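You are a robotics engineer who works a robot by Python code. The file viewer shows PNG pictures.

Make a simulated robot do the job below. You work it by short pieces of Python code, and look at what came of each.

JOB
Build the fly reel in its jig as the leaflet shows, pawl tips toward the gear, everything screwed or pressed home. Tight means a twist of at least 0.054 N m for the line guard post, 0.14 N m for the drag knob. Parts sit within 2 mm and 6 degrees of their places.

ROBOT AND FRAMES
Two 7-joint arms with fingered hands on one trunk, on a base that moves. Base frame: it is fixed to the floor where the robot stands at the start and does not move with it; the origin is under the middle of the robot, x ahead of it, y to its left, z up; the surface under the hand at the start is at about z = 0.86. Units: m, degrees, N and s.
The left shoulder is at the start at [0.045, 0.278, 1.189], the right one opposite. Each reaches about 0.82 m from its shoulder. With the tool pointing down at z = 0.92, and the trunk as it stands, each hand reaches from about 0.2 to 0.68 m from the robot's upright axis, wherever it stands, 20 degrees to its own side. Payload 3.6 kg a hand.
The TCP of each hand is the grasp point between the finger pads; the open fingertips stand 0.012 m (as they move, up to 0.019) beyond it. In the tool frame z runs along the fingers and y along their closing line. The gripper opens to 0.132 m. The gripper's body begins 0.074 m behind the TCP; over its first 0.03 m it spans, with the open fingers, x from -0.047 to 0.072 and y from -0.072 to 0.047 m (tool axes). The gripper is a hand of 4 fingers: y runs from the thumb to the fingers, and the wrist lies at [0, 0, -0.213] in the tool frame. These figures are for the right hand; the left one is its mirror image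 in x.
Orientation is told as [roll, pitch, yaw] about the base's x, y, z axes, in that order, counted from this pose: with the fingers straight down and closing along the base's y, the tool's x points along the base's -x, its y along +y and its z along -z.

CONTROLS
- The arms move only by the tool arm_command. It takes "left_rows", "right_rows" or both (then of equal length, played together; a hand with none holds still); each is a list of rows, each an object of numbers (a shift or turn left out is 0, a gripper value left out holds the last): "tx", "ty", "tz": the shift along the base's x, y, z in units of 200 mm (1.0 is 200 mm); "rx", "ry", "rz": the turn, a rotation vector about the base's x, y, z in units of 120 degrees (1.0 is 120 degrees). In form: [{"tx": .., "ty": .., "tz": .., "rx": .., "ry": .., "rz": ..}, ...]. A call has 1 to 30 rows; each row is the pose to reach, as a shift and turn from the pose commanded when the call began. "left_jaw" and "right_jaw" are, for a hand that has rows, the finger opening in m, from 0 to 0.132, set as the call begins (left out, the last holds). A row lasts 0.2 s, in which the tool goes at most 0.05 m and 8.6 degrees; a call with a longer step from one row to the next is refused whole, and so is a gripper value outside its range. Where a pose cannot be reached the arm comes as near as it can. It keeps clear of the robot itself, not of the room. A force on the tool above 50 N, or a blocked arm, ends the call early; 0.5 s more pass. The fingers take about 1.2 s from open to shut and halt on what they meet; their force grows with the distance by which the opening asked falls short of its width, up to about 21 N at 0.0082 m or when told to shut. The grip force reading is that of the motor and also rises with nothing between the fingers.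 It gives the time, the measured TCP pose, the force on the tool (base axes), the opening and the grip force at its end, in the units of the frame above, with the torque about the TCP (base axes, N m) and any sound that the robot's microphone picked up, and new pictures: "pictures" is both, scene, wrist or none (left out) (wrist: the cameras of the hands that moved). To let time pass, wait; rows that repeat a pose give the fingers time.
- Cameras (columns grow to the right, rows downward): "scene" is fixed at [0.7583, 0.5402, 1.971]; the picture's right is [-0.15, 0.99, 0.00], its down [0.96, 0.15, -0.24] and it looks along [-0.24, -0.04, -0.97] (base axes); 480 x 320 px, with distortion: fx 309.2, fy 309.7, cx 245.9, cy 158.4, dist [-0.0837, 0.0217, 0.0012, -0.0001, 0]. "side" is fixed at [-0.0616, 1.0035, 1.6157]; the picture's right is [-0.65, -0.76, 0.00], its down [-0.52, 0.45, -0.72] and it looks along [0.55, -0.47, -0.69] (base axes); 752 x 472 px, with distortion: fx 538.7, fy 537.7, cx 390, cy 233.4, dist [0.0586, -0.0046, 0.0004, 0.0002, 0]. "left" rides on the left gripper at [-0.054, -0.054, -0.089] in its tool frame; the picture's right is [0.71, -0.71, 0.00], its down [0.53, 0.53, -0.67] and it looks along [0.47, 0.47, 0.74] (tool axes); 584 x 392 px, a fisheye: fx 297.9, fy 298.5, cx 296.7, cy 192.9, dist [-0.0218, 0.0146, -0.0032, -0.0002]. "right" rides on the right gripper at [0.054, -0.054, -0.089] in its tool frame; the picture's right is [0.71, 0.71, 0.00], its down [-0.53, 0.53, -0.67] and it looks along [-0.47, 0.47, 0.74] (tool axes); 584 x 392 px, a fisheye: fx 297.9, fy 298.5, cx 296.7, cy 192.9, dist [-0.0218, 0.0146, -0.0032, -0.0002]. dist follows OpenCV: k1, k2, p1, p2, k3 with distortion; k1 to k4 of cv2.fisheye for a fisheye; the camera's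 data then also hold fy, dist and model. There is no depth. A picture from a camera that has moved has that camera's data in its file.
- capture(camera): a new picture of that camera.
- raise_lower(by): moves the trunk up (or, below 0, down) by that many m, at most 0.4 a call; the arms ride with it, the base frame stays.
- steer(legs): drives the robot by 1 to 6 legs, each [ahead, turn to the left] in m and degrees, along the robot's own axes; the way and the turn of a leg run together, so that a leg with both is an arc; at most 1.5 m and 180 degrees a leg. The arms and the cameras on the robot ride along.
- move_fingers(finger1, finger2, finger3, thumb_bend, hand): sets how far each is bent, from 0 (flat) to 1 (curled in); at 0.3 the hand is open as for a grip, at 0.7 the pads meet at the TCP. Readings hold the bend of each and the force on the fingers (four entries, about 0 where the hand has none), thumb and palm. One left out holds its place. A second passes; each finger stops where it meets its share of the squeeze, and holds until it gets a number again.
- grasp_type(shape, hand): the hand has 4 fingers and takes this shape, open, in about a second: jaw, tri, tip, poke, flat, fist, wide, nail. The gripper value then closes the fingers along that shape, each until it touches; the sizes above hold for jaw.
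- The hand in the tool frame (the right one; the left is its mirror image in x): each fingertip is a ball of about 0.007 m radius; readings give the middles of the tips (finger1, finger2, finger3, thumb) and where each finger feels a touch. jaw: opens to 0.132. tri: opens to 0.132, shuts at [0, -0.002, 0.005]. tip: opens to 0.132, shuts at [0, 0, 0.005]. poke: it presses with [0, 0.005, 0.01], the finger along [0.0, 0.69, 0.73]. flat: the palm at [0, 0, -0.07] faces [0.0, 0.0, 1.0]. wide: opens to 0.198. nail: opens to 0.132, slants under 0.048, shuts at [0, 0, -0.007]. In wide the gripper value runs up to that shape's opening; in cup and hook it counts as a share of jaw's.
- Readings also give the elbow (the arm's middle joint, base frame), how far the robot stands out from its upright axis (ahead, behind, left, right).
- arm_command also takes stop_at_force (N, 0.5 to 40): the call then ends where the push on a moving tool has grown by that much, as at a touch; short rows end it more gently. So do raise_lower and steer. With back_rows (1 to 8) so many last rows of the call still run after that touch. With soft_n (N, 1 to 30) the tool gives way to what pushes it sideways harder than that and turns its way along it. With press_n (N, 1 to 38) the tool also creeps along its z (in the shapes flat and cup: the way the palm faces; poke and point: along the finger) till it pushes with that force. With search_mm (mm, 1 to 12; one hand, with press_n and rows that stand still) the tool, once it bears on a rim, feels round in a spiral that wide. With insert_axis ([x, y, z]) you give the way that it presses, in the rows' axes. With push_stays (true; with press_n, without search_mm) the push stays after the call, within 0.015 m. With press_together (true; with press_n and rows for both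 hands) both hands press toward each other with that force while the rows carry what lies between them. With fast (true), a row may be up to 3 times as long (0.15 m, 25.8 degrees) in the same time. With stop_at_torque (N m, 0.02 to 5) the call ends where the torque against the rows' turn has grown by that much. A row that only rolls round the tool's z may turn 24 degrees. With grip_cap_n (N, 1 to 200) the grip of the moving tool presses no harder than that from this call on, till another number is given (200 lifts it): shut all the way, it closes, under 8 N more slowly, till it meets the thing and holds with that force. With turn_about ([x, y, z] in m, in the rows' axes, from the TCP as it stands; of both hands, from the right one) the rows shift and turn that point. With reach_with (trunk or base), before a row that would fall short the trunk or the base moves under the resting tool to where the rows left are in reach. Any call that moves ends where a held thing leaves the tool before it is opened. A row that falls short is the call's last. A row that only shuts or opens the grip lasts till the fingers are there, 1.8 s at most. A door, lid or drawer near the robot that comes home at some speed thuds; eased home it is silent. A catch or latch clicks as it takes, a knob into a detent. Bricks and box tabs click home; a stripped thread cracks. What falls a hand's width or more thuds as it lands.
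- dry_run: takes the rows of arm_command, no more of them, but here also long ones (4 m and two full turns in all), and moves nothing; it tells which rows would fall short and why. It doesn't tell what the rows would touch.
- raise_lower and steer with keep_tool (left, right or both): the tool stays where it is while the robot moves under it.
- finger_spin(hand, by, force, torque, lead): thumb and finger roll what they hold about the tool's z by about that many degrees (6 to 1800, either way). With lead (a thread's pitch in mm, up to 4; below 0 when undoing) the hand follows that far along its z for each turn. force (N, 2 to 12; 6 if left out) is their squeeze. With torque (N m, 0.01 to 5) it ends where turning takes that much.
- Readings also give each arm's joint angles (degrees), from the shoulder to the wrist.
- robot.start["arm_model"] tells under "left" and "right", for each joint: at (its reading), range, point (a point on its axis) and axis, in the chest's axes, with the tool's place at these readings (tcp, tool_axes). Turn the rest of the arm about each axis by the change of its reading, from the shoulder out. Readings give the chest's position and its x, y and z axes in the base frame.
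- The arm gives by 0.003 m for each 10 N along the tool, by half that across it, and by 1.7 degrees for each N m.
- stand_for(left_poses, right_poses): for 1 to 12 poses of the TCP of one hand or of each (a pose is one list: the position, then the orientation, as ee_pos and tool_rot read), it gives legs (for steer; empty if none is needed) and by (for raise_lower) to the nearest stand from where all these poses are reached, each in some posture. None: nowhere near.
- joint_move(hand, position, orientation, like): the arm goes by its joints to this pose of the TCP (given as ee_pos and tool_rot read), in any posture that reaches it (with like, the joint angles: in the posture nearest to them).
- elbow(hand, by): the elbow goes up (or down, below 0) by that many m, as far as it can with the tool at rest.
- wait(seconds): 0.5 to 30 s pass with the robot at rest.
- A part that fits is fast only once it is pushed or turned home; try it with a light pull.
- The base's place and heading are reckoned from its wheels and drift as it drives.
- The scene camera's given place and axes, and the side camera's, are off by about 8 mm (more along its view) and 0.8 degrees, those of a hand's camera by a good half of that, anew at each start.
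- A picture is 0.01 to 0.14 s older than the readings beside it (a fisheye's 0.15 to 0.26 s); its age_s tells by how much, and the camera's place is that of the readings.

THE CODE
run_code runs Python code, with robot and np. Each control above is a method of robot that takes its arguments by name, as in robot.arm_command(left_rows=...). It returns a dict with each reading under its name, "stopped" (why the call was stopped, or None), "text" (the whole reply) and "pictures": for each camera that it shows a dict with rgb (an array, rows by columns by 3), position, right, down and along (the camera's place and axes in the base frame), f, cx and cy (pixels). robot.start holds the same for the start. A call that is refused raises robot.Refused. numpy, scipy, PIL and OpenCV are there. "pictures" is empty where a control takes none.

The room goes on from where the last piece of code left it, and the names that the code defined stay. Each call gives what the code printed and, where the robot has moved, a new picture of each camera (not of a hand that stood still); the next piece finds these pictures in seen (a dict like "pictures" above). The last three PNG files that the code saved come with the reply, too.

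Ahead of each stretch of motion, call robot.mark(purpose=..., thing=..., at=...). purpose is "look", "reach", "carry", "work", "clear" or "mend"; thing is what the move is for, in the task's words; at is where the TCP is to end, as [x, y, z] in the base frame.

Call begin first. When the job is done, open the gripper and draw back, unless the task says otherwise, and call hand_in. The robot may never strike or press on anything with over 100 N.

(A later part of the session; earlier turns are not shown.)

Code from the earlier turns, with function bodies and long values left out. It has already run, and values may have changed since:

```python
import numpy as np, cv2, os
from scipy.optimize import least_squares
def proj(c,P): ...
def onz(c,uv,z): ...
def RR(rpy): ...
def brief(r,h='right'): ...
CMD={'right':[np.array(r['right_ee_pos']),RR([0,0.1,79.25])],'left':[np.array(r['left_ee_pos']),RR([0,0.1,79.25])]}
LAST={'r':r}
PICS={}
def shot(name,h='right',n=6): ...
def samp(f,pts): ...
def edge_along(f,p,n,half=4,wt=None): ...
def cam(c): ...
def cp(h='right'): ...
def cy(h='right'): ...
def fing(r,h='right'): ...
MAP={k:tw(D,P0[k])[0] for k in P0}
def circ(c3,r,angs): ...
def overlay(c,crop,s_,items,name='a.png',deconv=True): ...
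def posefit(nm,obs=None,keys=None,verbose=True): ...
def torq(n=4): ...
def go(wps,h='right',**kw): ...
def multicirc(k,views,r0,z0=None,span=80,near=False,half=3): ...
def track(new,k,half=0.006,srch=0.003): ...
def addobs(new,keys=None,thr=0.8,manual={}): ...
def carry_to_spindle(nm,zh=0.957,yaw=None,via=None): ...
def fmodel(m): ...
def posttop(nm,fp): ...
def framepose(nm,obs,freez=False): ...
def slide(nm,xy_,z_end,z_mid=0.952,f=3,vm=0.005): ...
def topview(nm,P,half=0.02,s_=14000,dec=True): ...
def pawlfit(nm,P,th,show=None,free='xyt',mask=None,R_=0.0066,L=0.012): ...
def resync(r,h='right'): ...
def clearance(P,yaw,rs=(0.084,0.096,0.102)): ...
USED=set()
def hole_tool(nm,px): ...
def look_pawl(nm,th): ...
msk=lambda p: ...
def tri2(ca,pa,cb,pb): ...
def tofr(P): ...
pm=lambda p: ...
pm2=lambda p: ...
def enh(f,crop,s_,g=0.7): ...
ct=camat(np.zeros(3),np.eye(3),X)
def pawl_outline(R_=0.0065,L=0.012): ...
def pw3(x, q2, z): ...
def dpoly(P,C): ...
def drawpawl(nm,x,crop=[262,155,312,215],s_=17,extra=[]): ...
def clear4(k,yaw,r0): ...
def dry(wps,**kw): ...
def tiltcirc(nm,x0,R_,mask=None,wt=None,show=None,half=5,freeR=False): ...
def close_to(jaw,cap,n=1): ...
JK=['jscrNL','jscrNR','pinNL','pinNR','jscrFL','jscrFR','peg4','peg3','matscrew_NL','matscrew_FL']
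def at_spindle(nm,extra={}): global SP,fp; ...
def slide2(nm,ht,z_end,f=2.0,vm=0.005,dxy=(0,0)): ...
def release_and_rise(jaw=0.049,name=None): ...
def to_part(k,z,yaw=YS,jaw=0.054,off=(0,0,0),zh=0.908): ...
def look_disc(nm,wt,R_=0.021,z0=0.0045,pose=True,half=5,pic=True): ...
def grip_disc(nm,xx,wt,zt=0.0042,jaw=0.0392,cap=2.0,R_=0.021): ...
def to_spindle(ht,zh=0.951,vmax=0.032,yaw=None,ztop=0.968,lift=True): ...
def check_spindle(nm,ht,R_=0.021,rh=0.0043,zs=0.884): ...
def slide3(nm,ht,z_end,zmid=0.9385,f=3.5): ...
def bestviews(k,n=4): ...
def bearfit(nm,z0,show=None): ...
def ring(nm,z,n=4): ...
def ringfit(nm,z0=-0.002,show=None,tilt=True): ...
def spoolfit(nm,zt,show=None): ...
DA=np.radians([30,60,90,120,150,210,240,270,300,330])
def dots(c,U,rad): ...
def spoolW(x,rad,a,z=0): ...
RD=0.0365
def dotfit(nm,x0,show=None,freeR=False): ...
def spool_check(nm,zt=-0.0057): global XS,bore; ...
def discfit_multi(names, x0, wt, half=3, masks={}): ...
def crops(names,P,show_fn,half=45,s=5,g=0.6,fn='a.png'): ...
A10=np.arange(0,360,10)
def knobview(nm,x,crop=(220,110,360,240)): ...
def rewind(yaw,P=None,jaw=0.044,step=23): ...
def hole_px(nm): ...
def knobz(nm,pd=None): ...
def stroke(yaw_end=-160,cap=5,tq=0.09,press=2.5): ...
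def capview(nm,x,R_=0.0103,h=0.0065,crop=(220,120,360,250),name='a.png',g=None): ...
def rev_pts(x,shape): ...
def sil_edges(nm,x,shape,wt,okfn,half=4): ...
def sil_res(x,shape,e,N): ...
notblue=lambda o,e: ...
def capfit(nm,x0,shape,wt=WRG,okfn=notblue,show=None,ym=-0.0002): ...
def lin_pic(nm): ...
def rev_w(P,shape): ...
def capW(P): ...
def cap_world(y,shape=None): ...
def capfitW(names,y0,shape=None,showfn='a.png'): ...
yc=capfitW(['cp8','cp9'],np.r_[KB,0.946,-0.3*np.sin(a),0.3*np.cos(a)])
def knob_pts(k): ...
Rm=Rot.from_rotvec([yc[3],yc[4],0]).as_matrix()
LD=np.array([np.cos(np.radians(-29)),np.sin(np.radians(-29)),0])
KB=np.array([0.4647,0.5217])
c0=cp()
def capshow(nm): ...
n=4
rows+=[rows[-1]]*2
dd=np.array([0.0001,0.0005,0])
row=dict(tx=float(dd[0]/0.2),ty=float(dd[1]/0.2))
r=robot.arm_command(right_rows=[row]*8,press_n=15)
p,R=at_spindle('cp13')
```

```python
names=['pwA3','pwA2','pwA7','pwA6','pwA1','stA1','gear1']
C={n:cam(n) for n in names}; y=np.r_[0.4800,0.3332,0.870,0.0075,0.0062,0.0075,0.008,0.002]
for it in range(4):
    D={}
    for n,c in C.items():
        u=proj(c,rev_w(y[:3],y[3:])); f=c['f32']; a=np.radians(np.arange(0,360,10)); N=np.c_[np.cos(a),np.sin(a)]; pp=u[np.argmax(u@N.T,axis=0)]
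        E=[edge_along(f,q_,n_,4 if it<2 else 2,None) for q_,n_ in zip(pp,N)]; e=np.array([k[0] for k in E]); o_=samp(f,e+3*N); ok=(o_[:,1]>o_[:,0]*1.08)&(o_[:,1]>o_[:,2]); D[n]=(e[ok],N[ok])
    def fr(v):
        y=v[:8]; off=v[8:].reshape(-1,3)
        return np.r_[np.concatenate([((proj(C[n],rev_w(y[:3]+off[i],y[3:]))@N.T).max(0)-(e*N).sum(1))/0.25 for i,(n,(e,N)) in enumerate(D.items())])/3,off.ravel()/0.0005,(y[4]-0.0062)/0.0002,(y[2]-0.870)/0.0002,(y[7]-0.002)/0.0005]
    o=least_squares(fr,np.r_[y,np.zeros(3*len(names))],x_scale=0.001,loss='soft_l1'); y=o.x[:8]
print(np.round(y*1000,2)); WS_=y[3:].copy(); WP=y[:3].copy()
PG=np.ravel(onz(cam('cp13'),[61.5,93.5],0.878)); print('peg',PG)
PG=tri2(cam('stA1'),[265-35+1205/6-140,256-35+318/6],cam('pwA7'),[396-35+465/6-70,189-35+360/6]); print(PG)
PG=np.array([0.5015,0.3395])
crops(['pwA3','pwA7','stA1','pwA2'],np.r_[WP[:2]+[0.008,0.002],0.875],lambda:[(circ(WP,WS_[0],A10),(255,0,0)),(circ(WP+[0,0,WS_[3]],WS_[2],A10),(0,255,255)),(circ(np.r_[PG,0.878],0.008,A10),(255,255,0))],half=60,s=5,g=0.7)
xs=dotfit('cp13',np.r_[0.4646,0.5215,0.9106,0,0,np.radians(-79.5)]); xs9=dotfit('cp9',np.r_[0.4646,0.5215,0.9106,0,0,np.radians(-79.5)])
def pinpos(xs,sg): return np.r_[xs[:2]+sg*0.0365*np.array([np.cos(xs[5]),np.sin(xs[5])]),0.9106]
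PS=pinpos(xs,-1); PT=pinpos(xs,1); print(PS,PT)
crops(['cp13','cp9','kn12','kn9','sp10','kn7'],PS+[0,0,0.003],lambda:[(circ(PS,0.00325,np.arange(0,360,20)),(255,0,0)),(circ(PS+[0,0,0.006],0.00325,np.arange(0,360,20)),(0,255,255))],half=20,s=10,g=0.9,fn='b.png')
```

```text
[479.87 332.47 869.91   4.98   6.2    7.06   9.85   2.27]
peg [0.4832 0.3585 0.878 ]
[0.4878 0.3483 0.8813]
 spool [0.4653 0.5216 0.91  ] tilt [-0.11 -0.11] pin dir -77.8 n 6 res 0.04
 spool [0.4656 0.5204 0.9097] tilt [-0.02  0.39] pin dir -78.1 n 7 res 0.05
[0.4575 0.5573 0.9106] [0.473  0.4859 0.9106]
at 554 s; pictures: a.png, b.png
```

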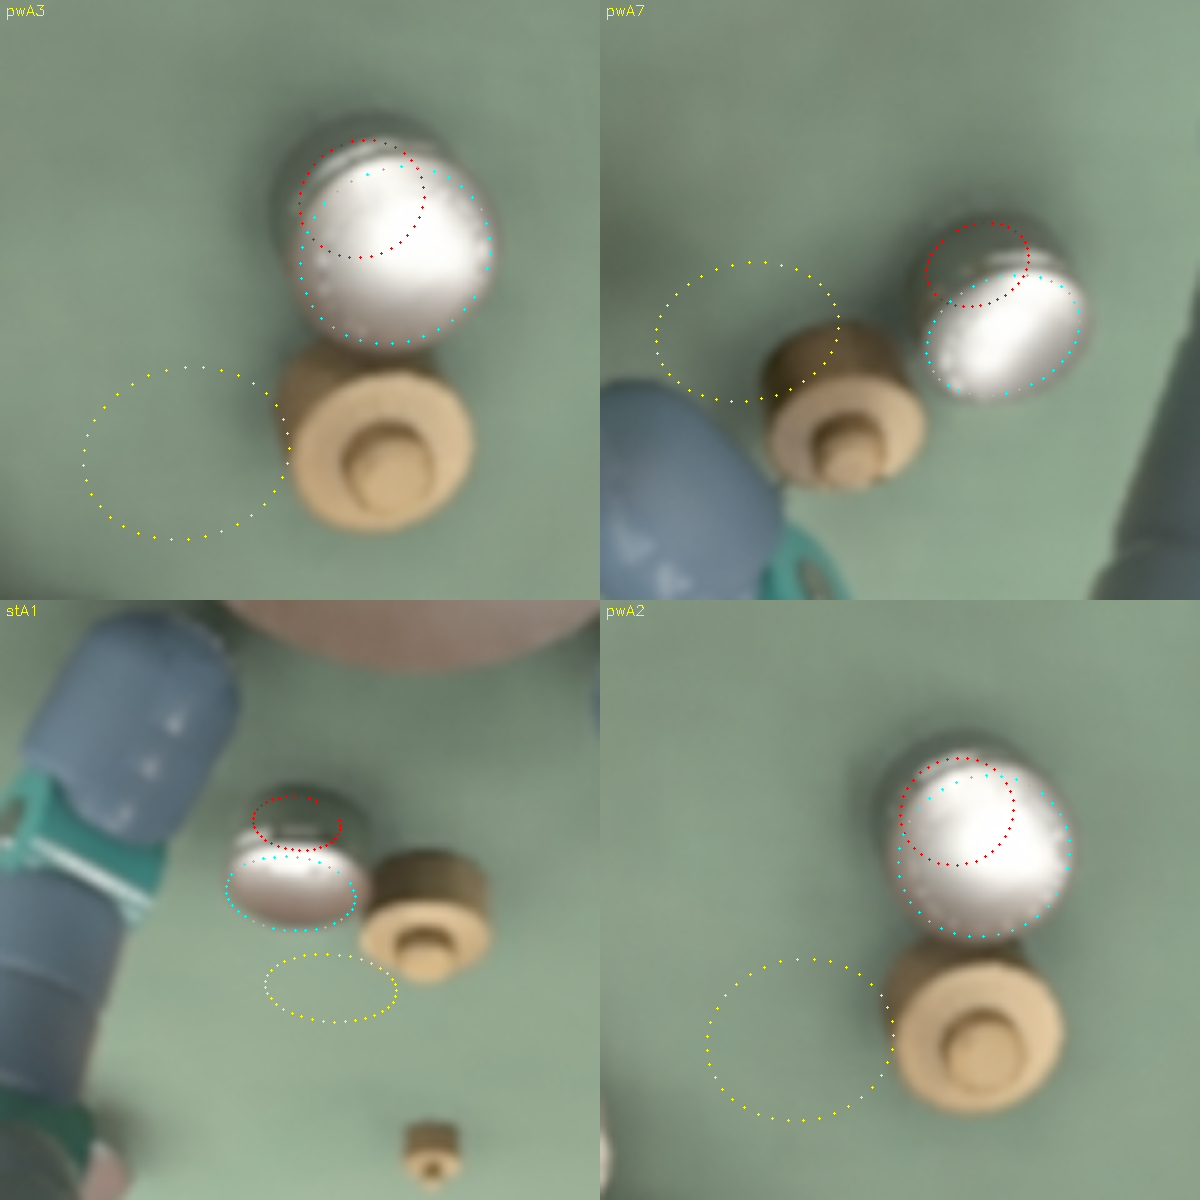

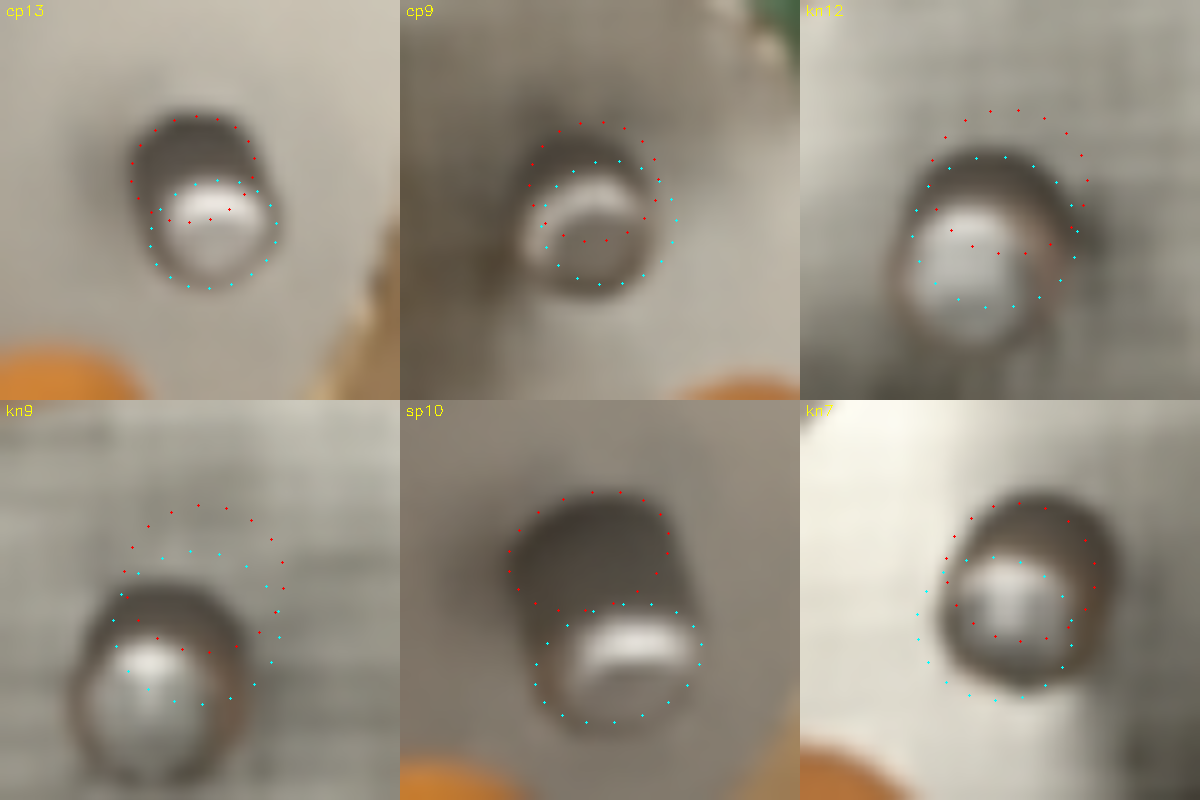

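```python
THING='counterweight'; YW=-110.0
MAP['weight']=np.array([0.4801,0.3330,0.8776])
P=np.r_[MAP['weight'][:2],0.8765]
p0=cp(); y0=cy()
robot.mark(purpose='clear',thing='red cap',at=[float(p0[0]),float(p0[1]),0.964])
go([(p0+[0,-0.001,0.008],y0),(p0+[0,-0.001,0.016],y0)],vmax=0.008,quiet=True)
q=shot('cp14',n=4)
robot.mark(purpose='reach',thing=THING,at=[float(v) for v in P])
W=[([0.470,0.485,0.970],y0-10),([0.477,0.42,0.958],-72),([0.480,0.365,0.932],-100),(np.r_[P[:2],0.908],YW)]
go(W,jaw=0.026,quiet=True,vmax=0.03)
r=go([(np.r_[P[:2],0.89],YW),(P,YW)],vmax=0.008,hold=2); fing(r)
q=shot('wt1',n=6); posefit('wt1')
p,R=PICS['wt1']['pose']; xw=R.T@(np.r_[MAP['weight'][:2],0.870]-p); print(xw*1000); capview('wt1',xw,R_=0.0075,h=0.0085,crop=(235,130,345,240))
```

```text
559.4 | None | [0.4802, 0.3331, 0.8708] | [-0.3, 0.1, -109.6] | [-0.8, -0.5, -0.2] | [-0.01, 0.04, 0.0] | 0.0264 | 0.1
   meas-cmd mm [ 0.1  0.1 -5.7] elbow [0.3919, 0.073, 1.181] q [13.4, 68.0, -51.8, 125.3, 49.9, -74.7, 95.3]
    ["right joints allow a turn about the tool's z of: [160.0, -320.0]"]
   tips [[96.1, 0.7, -9.5], [-0.1, 19.9, -6.9], [-93.4, -0.3, -6.2], [0.1, -19.7, -7.4]] F [0.1, 0.1, 0.0, 0.0, 0.1, 0.1] bend [0.05, 0.68, 0.07, 0.55]
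wt1 pose [0.48   0.3332 0.8714] [  -0.32    0.04 -109.71] dp [0. 0. 0.] n 0 err {}
[-0.1812  0.1482  1.3561]
at 559 s; pictures: scene, right, side, a.png
```

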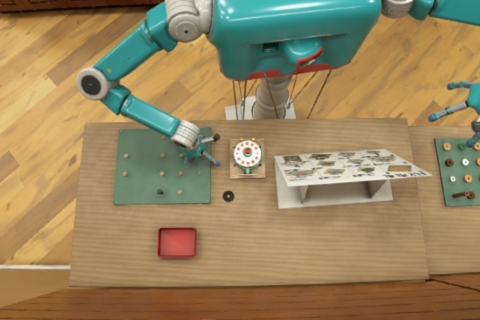

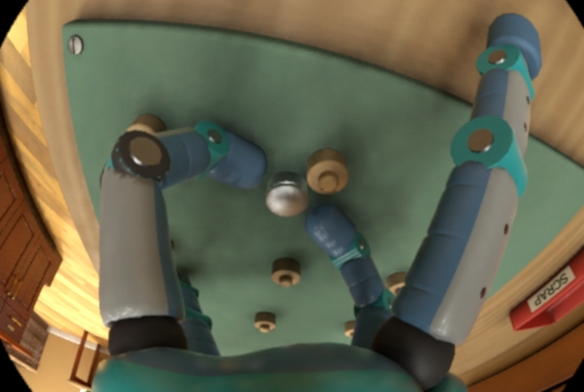

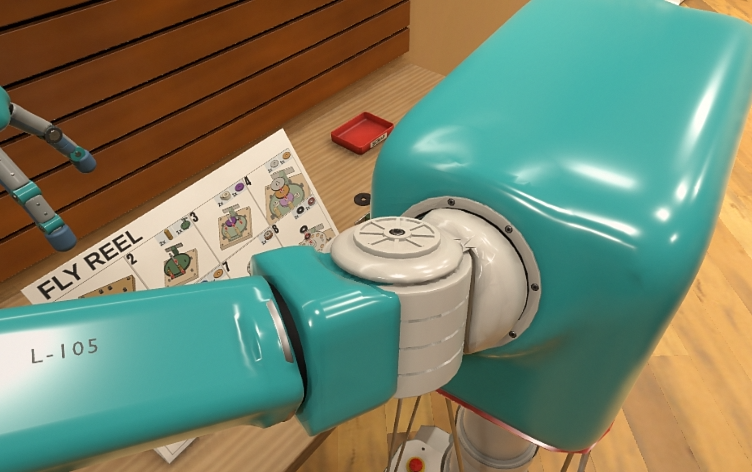

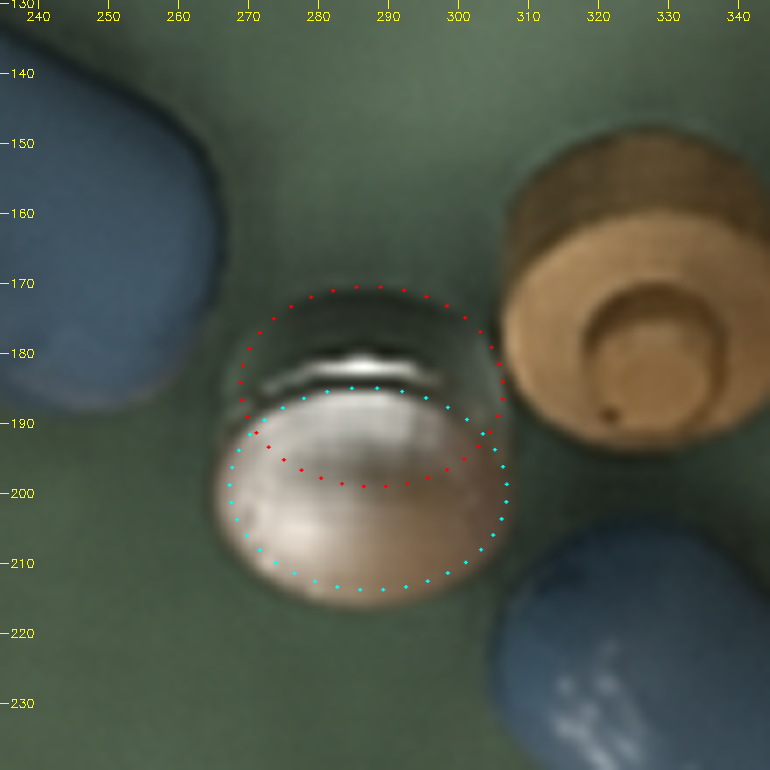

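```python
CMD['right'][0][2]=0.871
d=RR([0,0,cy()])@np.array([-0.0005,0.0,0]); row=dict(tx=float(d[0]/0.2),ty=float(d[1]/0.2))
r=robot.arm_command(right_rows=[row]*3,press_n=3); LAST['r']=r; CMD['right'][0]=cp()+d; CMD['right'][0][2]=r['right_ee_pos'][2]-0.0005; brief(r); fing(r)
q=shot('wt2',n=4)
if r['right_contact_force'][2]>1.0:
    r=robot.arm_command(right_rows=[dict(tx=0.0)]*2,press_n=3,right_jaw=0.0,grip_cap_n=5); LAST['r']=r; CMD['right'][0][2]=r['right_ee_pos'][2]-0.0007; brief(r); fing(r); print(r.get('right_touch'))
q=shot('wt3',n=6); capview('wt3',np.array([0,0,-0.0005]),R_=0.008,h=0.0085,crop=(235,130,345,240))
```

```text
560.3 | None | [0.4803, 0.3319, 0.8689] | [-0.3, 0.1, -109.6] | [-1.0, 0.1, 3.8] | [-0.03, 0.02, -0.01] | 0.0266 | 0.0
   tips [[96.1, 0.7, -9.5], [-0.1, 19.9, -6.9], [-93.4, -0.3, -6.2], [0.1, -19.7, -7.4]] F [0.0, 1.7, 0.2, 0.1, 1.6, 0.1] bend [0.05, 0.68, 0.07, 0.55]
561.2 | None | [0.4811, 0.3311, 0.8696] | [-0.2, 0.1, -109.6] | [1.5, 0.4, 2.5] | [0.01, -0.02, -0.01] | 0.0123 | 4.8
   tips [[95.9, 0.3, -9.0], [0.1, 13.3, -7.1], [-93.4, -0.3, -6.2], [-0.1, -12.2, -6.6]] F [0.0, 3.5, 0.1, 0.0, 3.1, 0.0] bend [0.05, 0.72, 0.07, 0.6]
[None, [-0.0003, 0.0102, -0.0055], None, [0.0003, -0.0088, -0.005]]
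at 561 s; pictures: scene, right, side, a.png
```

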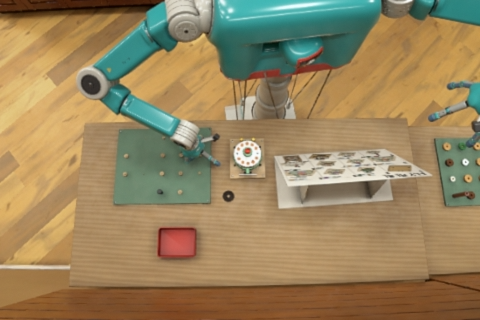

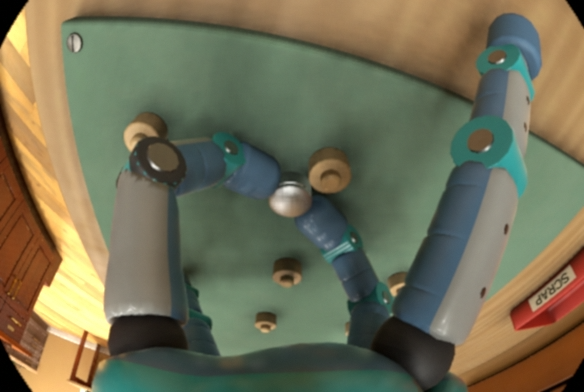

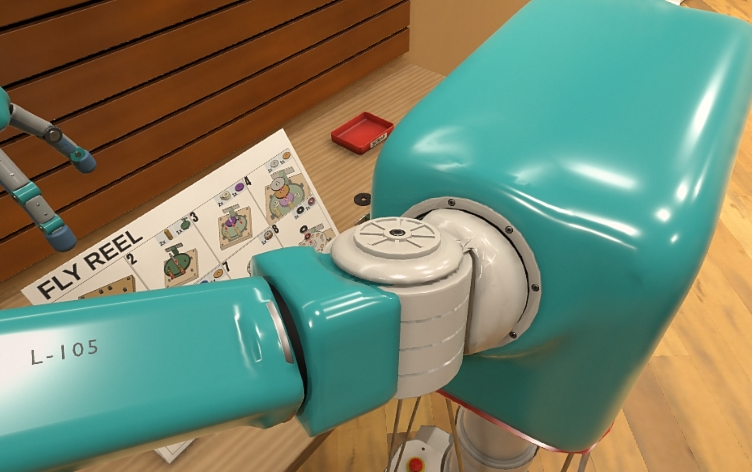

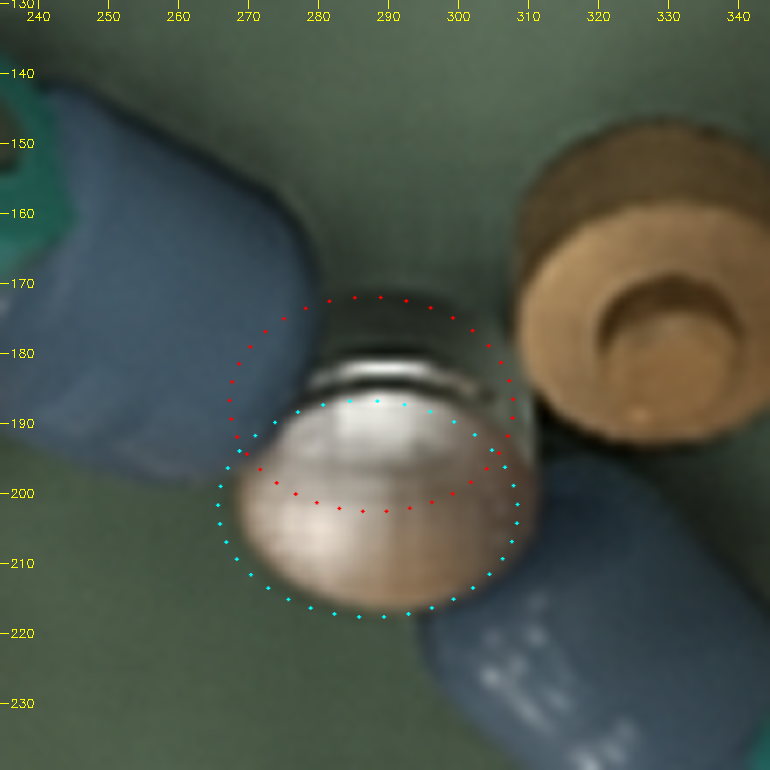

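```python
robot.mark(purpose='carry',thing=THING,at=[float(PS[0]),float(PS[1]),0.914])
r=go([(cp()+[0,0,0.022],cy())],vmax=0.006,hold=1); fing(r); print(r.get('right_touch'))
q=shot('wt4',n=6); capview('wt4',np.array([0.0011,0.0005,-0.0005]),R_=0.008,h=0.0085,crop=(235,130,345,240))
```

```text
562.6 | None | [0.4807, 0.3333, 0.891] | [-0.3, 0.1, -109.6] | [0.3, -0.1, 0.0] | [-0.02, -0.02, 0.04] | 0.0128 | 4.4
   meas-cmd mm [0.8 0.8 0.1] elbow [0.3922, 0.0702, 1.1897] q [14.1, 70.2, -50.1, 128.5, 52.3, -76.4, 96.2]
    ["right joints allow a turn about the tool's z of: [120.0, -310.0]"]
   tips [[87.0, -0.6, -1.3], [-0.7, 11.5, -6.9], [-86.5, -0.4, -0.6], [-0.1, -12.2, -6.6]] F [0.0, 3.5, 0.1, 0.0, 3.5, 0.0] bend [0.15, 0.72, 0.16, 0.6]
[None, [0.0005, 0.008, -0.0065], None, [0.0007, -0.0081, -0.0081]]
at 563 s; pictures: scene, right, side, a.png
```

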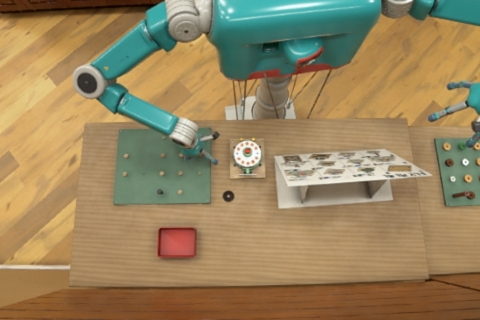

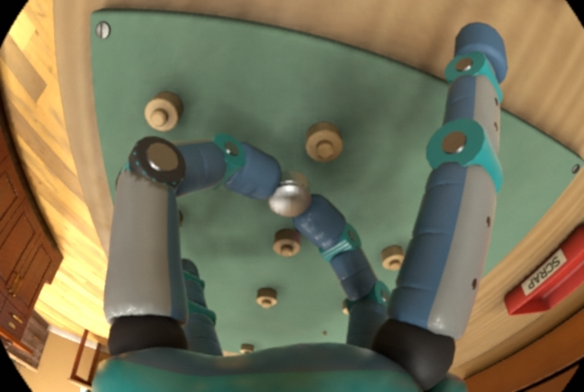

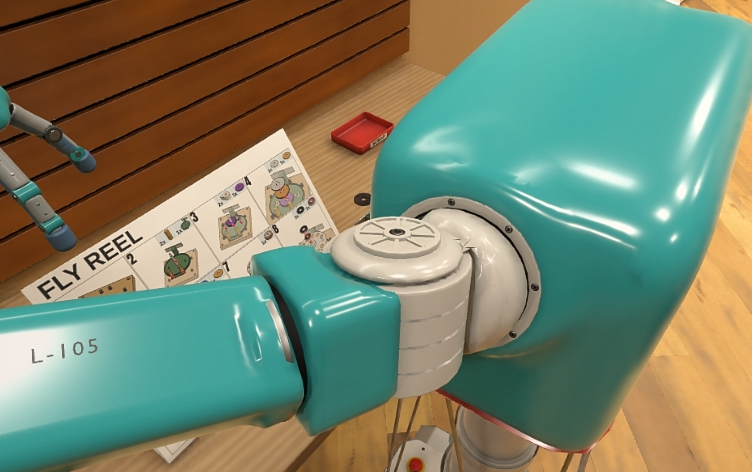

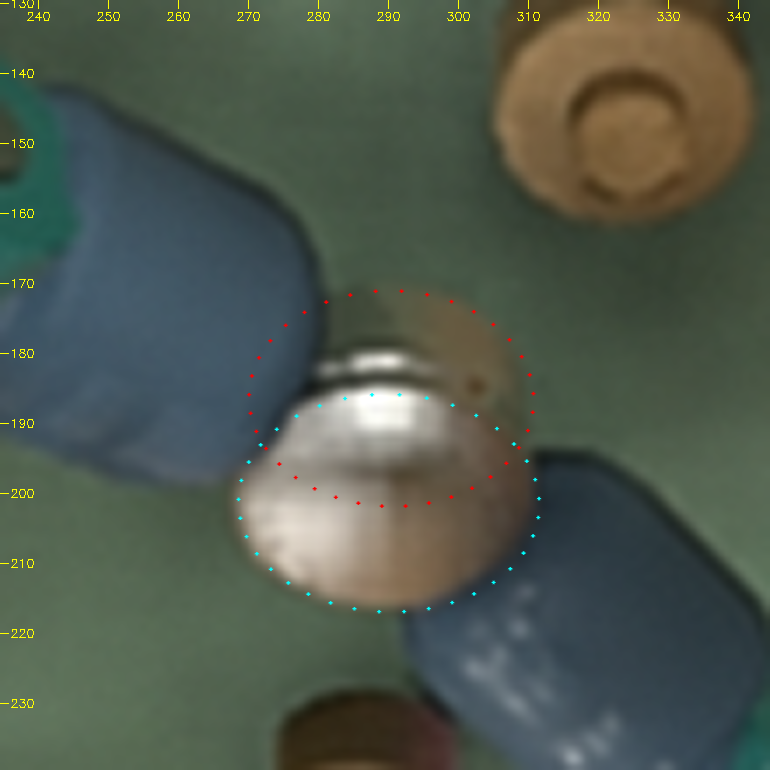

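```python
USED.add('weight'); YP=-46.0
ht=np.array([0.0011,0.0001,-0.0004])
e=np.r_[PS[:2]-(RR([0,0,YP])@ht)[:2],0.9255]
W=[([0.480,0.345,0.925],-106),([0.478,0.40,0.958],-88),([0.470,0.48,0.972],-62),(np.r_[e[:2]+[0.002,-0.025],0.972],-49),(np.r_[e[:2]+[0,-0.001],0.964],YP),(np.r_[e[:2],0.95],YP)]
go(W,vmax=0.028,quiet=True)
r=go([(e,YP)],vmax=0.008,hold=2); fing(r)
p,R=at_spindle('wt5')
def spool_fix(nm,z=0.9106):
    "spool centre and turn with its face held level at the known height"
    show=[]; x0=dotfit(nm,np.r_[0.4648,0.5215,z,0,0,np.radians(-78)],show); O=show[0][0]; c=cam(nm); aa=np.linspace(0,2*np.pi,24,endpoint=False)
    def cen(x):
        U=[]
        for p_ in spoolW(np.r_[x[:2],z,0,0,x[2]],RD,DA):
            u=proj(c,p_+0.0055*np.c_[np.cos(aa),np.sin(aa),0*aa]).astype(np.float32); M_=cv2.moments(u); U.append([M_['m10']/M_['m00'],M_['m01']/M_['m00']])
        return np.array(U)
    x=x0[[0,1,5]]; U=cen(x); idx=[np.argmin(np.linalg.norm(U-o_,axis=1)) for o_ in O]; dU=U-proj(c,spoolW(np.r_[x[:2],z,0,0,x[2]],RD,DA))
    o=least_squares(lambda y:((proj(c,spoolW(np.r_[y[:2],z,0,0,y[2]],RD,DA))+dU)[idx]-O).ravel(),x,x_scale=[0.001,0.001,0.02],loss='soft_l1',f_scale=0.3)
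    print('  level spool',np.round(o.x[:2],4),round(np.degrees(o.x[2]),1),'rms',round(float(np.sqrt(np.mean(o.fun**2))),2)); return np.r_[o.x[:2],z,0,0,o.x[2]]
xs=spool_fix('wt5'); PS=pinpos(xs,-1); print('pin',PS,'weight - pin',np.round((p+R@ht-PS)*1000,2),'actual-cmd',np.round((p-cp())*1000,2))
def wview(nm,P,ht,Rw=0.008,h=0.0085,Rp=0.0035,hp=0.0065,crop=(240,135,335,230)):
    c=cam(nm); A20=np.arange(0,360,15); overlay(c,np.array(crop),10,[(proj(ct,circ(ht,Rw,A10)),proj(c,circ(P,Rp,A20)),proj(c,circ(P+[0,0,hp],Rp-0.0008,A20))),(proj(ct,circ(ht-[0,0,h],Rw,A10)),)])
wview('wt5',PS,ht)
```

```text
567.0 | None | [0.4583, 0.5566, 0.9257] | [-0.4, 0.2, -45.9] | [-0.3, 0.2, -0.5] | [0.01, 0.02, 0.01] | 0.0129 | 4.8
   meas-cmd mm [0.1 0.2 0.2] elbow [0.5066, 0.272, 1.1326] q [45.4, 35.0, -68.8, 117.9, 54.6, -94.3, 59.4]
    ["right joints allow a turn about the tool's z of: [130.0, -280.0]"]
   tips [[87.0, -0.6, -1.3], [-0.7, 11.5, -6.9], [-86.5, -0.4, -0.6], [-0.1, -12.2, -6.6]] F [0.0, 3.6, 0.0, 0.0, 3.5, 0.0] bend [0.15, 0.72, 0.16, 0.6]
wt5 pose [0.4578 0.5556 0.9243] [ -0.36   0.21 -45.89] dp [-0.4 -0.9 -0.6] n 4 err {'jscrNR': 0.2, 'pinNL': 0.2, 'peg4': 0.3, 'peg3': 0.5}
frame [0.4645 0.5212] 10.26 postz 0.9117 [ 0.  0. -0. -0.]
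 spool [0.465  0.5199 0.9078] tilt [0.33 4.82] pin dir -79.6 n 4 res 0.11
  level spool [0.4652 0.5204] -78.7 rms 0.75
pin [0.4581 0.5562 0.9106] weight - pin [-1.04  0.28 14.14] actual-cmd [-0.48 -0.84 -1.16]
at 567 s; pictures: scene, right, side, a.png
```

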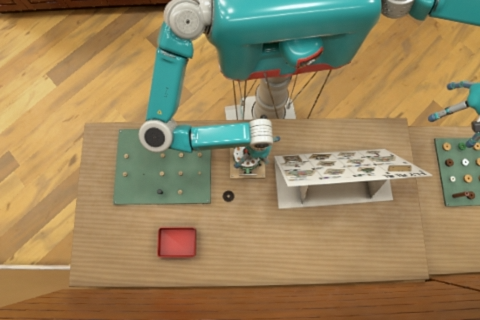

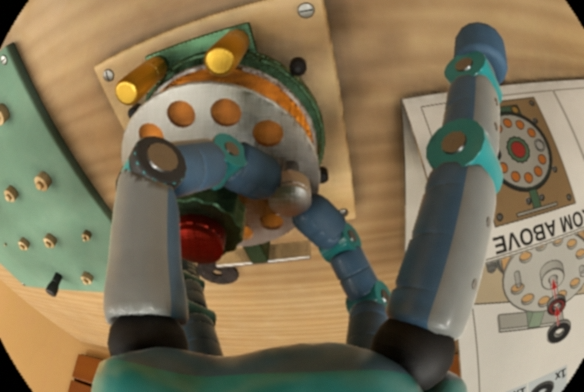

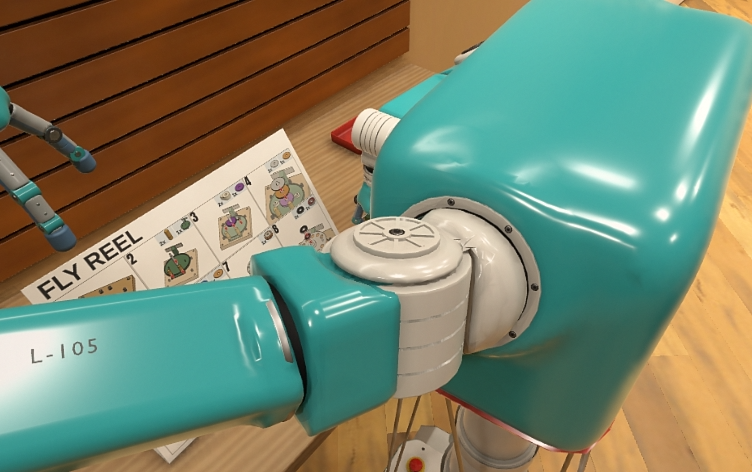

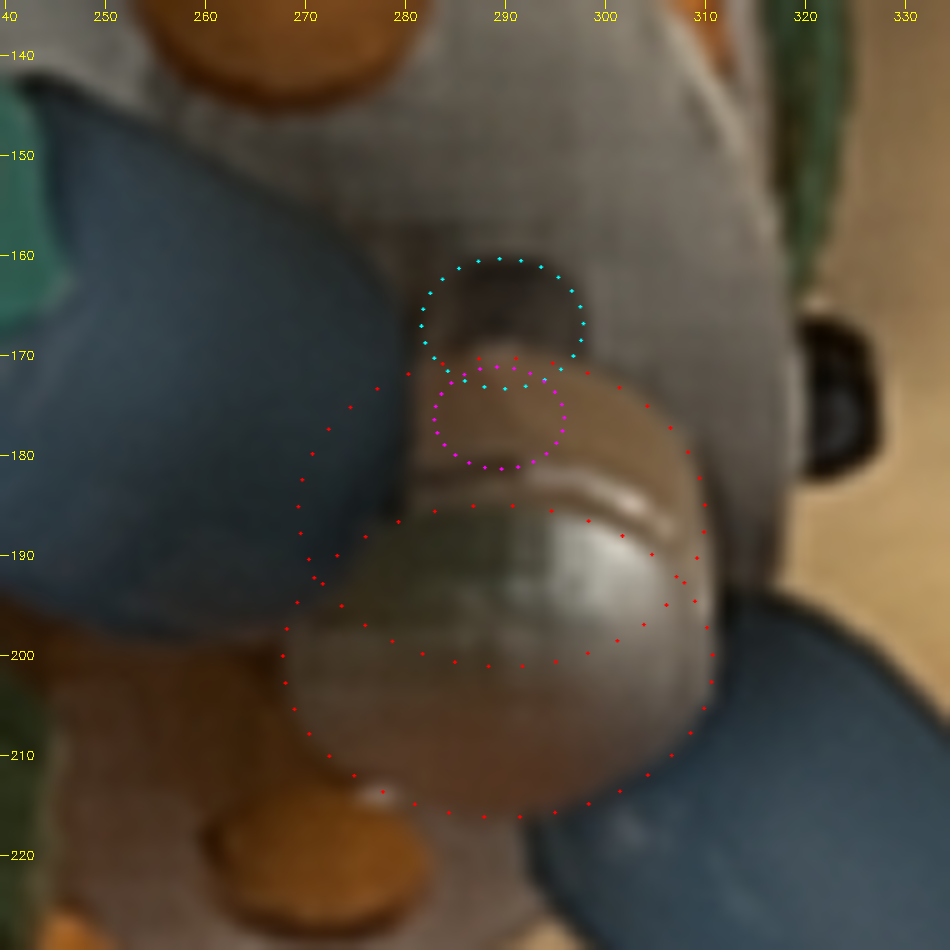

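```python
c0=cp(); d=np.array([0.0006,-0.0003,0])
r=go([(c0+d+[0,0,-0.002],cy()),(c0+d+[0,0,-0.0125],cy())],vmax=0.0014,stop_at_force=1.8); fing(r); print(r.get('right_touch'))
p,R=at_spindle('wt6'); print('weight - pin',np.round((p+R@ht-PS)*1000,2),'actual-cmd',np.round((p-cp())*1000,2)); wview('wt6',PS,ht)
```

```text
569.4 | None | [0.4598, 0.5552, 0.9125] | [-0.5, 0.2, -45.9] | [0.6, -0.2, 0.0] | [0.01, -0.03, 0.0] | 0.012 | 4.5
   meas-cmd mm [ 1.  -0.9 -0.5] elbow [0.5035, 0.2715, 1.1332] q [44.6, 34.7, -69.6, 116.3, 53.4, -92.9, 58.5]
    ["right joints allow a turn about the tool's z of: [140.0, -280.0]"]
   tips [[87.0, -0.6, -1.3], [-0.4, 13.0, -7.4], [-86.5, -0.4, -0.6], [0.1, -12.1, -7.4]] F [0.1, 4.4, 0.0, 0.0, 4.3, 0.1] bend [0.15, 0.72, 0.16, 0.6]
[None, [-0.0004, 0.0076, -0.0069], None, [0.0013, -0.0079, -0.0079]]
wt6 pose [0.4592 0.5555 0.9131] [ -0.45   0.15 -45.93] dp [ 0.5 -0.5  0.7] n 4 err {'jscrNR': 0.2, 'pinNL': 0.1, 'peg4': 0.4, 'peg3': 0.8}
frame [0.4645 0.5213] 10.23 postz 0.9117 [ 0.  0. -0. -0.]
weight - pin [0.43 0.23 2.91] actual-cmd [ 0.39 -0.59  0.1 ]
at 569 s; pictures: scene, right, side, a.png
```

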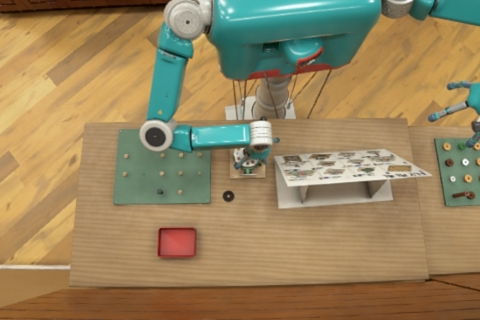

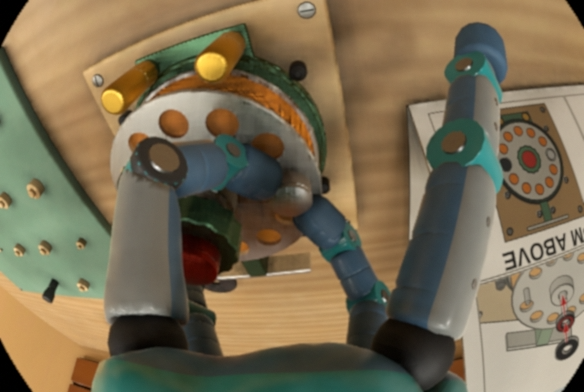

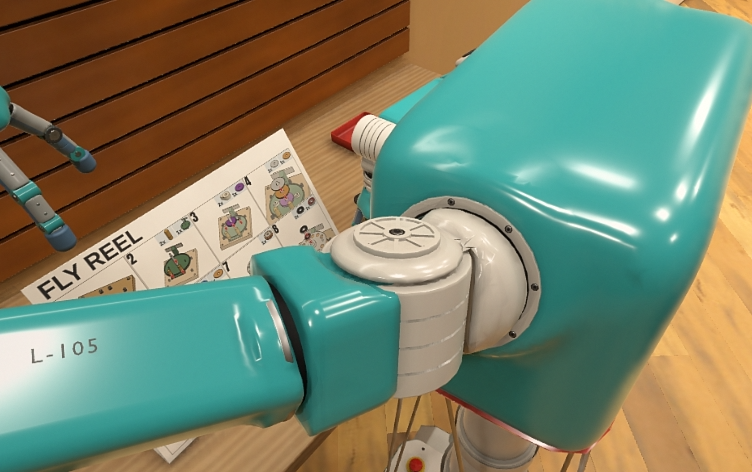

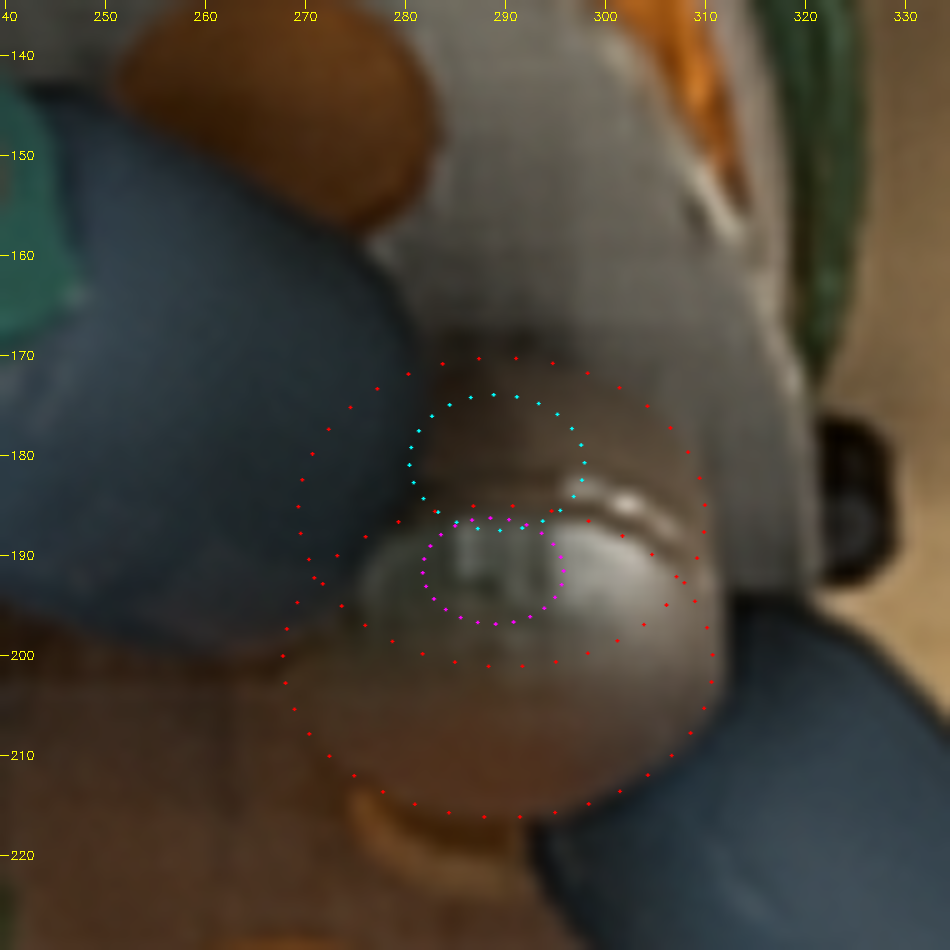

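```python
c0=cp(); robot.mark(purpose='work',thing=THING,at=[float(PS[0]),float(PS[1]),0.920])
r=go([(c0+[0,0,-0.0003],cy())],jaw=0.025,nmin=1,hold=1,vmax=0.003); fing(r)
q=shot('wt7',n=4); posefit('wt7',keys=JK,verbose=False)
d=(RR([0,0,cy()])@ht)*[1,1,0]+[-0.0005,0,0]
r=go([(c0+[0,0,0.008],cy()),(c0+d+[0,0,0.0165],cy())],vmax=0.006,quiet=True)
r=close_to(0.002,200,n=1)
p,R=at_spindle('wt8'); print('tcp - pin',np.round((p-PS)*1000,2),'actual-cmd',np.round((p-cp())*1000,2))
def wshow(names):
    crops(names,PS+[0,0,0.005],lambda:[(circ(PS,0.008,A10),(0,255,255)),(circ(PS+[0,0,0.0085],0.008,A10),(255,255,0))],half=42,s=8,g=0.7)
wshow(['wt7','wt8'])
```

```text
571.3 | None | [0.4601, 0.5569, 0.9124] | [-0.4, 0.2, -45.9] | [0.6, 1.2, -0.1] | [0.0, 0.0, 0.0] | 0.0243 | 0.0
   meas-cmd mm [ 1.3  0.8 -0.3] elbow [0.5035, 0.2715, 1.1332] q [44.6, 34.6, -69.6, 116.1, 53.3, -92.8, 58.3]
    ["right joints allow a turn about the tool's z of: [140.0, -280.0]"]
   tips [[90.9, 0.0, -4.8], [-1.0, 18.9, -6.9], [-92.3, -0.5, -7.0], [0.2, -19.5, -7.0]] F [0.0, 0.2, 0.1, 0.0, 0.2, 0.0] bend [0.1, 0.68, 0.08, 0.56]
574.1 | None | [0.4576, 0.5555, 0.9275] | [-0.4, 0.2, -45.9] | [0.0, -0.4, 0.9] | [0.01, 0.03, 0.03] | 0.0 | 20.8
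   tips [[93.4, 0.1, -8.6], [0.1, 4.5, -6.6], [-90.1, -0.5, -4.1], [0.0, -4.8, -6.8]] F [0.0, 0.0, 0.1, 0.0, 0.0, 0.0] bend [0.07, 0.76, 0.11, 0.88]
   touch []
wt8 pose [0.4579 0.5555 0.9281] [ -0.36   0.18 -45.94] dp [ 0.3 -0.6 -0.2] n 4 err {'jscrNR': 0.2, 'pinNL': 0.1, 'peg4': 0.1, 'peg3': 0.9}
frame [0.4644 0.5213] 10.21 postz 0.9117 [ 0.1 -0.  -0.1  0. ]
tcp - pin [-0.2  -0.71 17.48] actual-cmd [ 0.27 -1.53 -1.42]
at 574 s; pictures: scene, right, side, a.png
```

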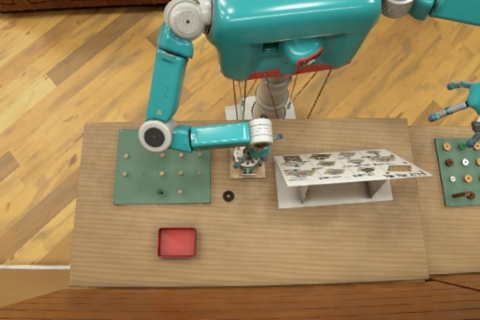

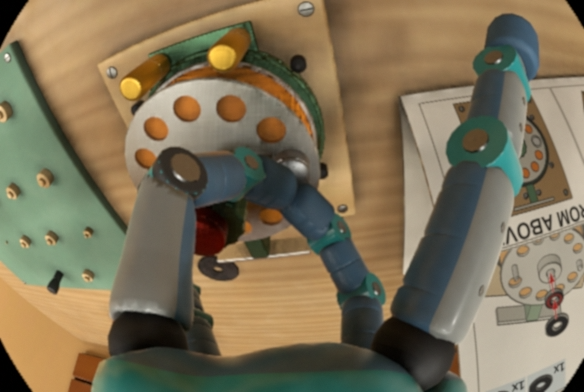

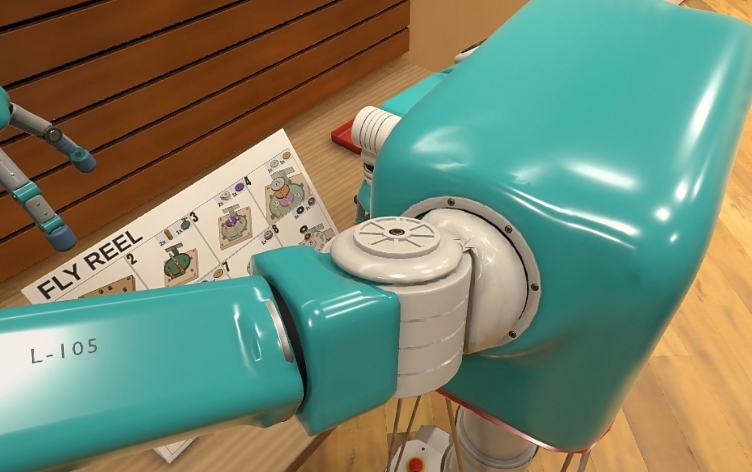

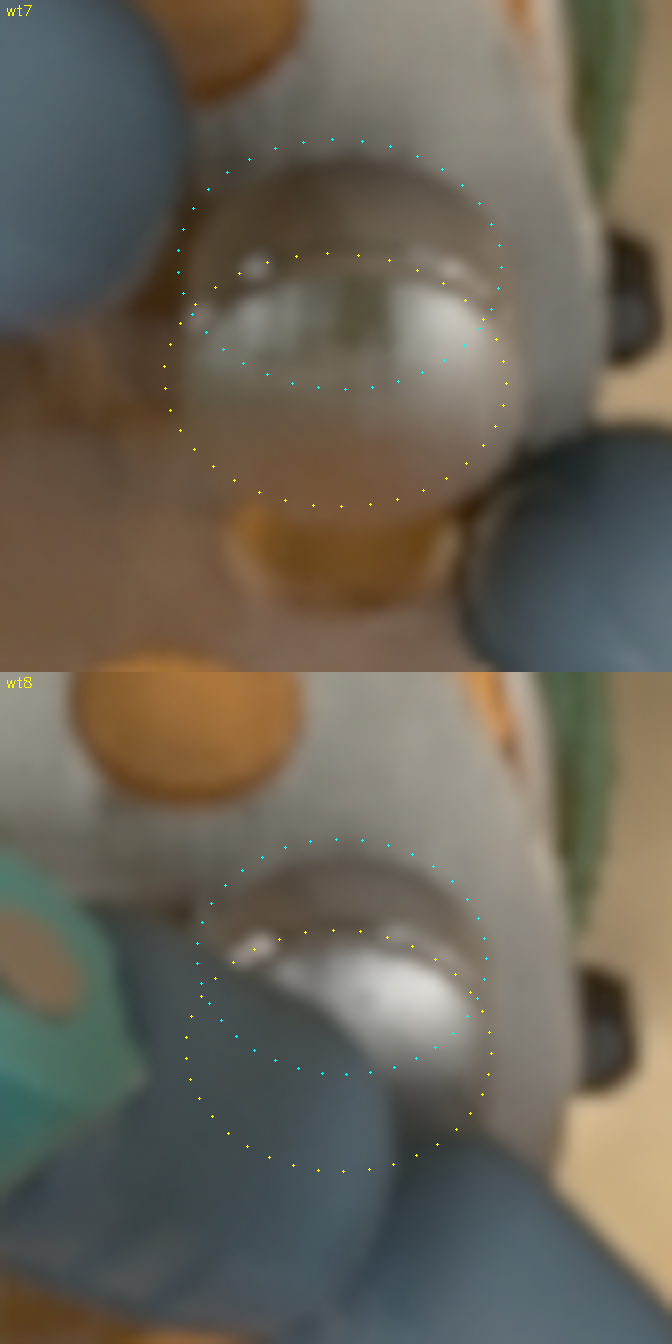

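```python
c0=cp(); d=np.array([0.0002,0.0009,0])
r=go([(c0+d+[0,0,-0.002],cy()+1),(c0+d+[0,0,-0.0075],cy()+2)],vmax=0.002,stop_at_force=2,grip_cap_n=9); fing(r)
CMD['right'][1]=RR([0,0,cy()])
r=robot.arm_command(right_rows=[dict(tx=0.0)]*7,press_n=15); LAST['r']=r; CMD['right'][0][2]=r['right_ee_pos'][2]-0.0003*r['right_contact_force'][2]; brief(r); fing(r); print([l for l in r['text'].split('\n') if 'heard' in l or 'mean' in l])
p,R=at_spindle('wt9'); print('tcp - pin',np.round((p-PS)*1000,2)); wshow(['wt8','wt9'])
```

```text
575.7 | None | [0.4583, 0.5571, 0.9213] | [-0.1, -0.1, -44.0] | [0.4, 0.6, 1.6] | [0.03, 0.02, 0.01] | 0.0 | 9.0
   meas-cmd mm [ 0.5 -0.8 -0.7] elbow [0.5022, 0.2731, 1.1357] q [45.5, 34.7, -69.4, 117.7, 54.0, -94.0, 57.7]
    ["right joints allow a turn about the tool's z of: [130.0, -270.0]"]
   tips [[76.4, 0.0, 3.2], [0.1, 4.5, -6.6], [-84.6, -0.2, -0.7], [0.2, -4.2, -6.6]] F [0.0, 0.0, 0.0, 0.0, 0.0, 0.0] bend [0.25, 0.76, 0.17, 0.87]
577.3 | None | [0.4578, 0.5582, 0.9208] | [0.3, -0.1, -43.8] | [-0.3, -1.2, 16.3] | [-0.02, 0.0, -0.05] | 0.0 | 9.1
   tips [[76.0, -0.5, 2.8], [-0.1, 5.3, -7.6], [-84.6, -0.2, -0.7], [-0.3, -3.9, -7.8]] F [0.0, 0.1, 0.0, 0.1, 22.0, 0.1] bend [0.27, 0.76, 0.17, 0.9]
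['left_mean force: [0.04, -0.03, -0.07]', 'right_mean force: [0.07, -0.52, 12.46]', 'heard: snap']
wt9 pose [0.458  0.5575 0.9198] [  0.17  -0.05 -43.83] dp [ 0.5 -0.6  0. ] n 4 err {'jscrNR': 0.1, 'pinNL': 0.1, 'peg4': 0.3, 'peg3': 0.7}
frame [0.4645 0.5213] 10.31 postz 0.9117 [-0.1  0.1  0.1 -0. ]
tcp - pin [-0.08  1.36  9.22]
at 577 s; pictures: scene, right, side, a.png
```

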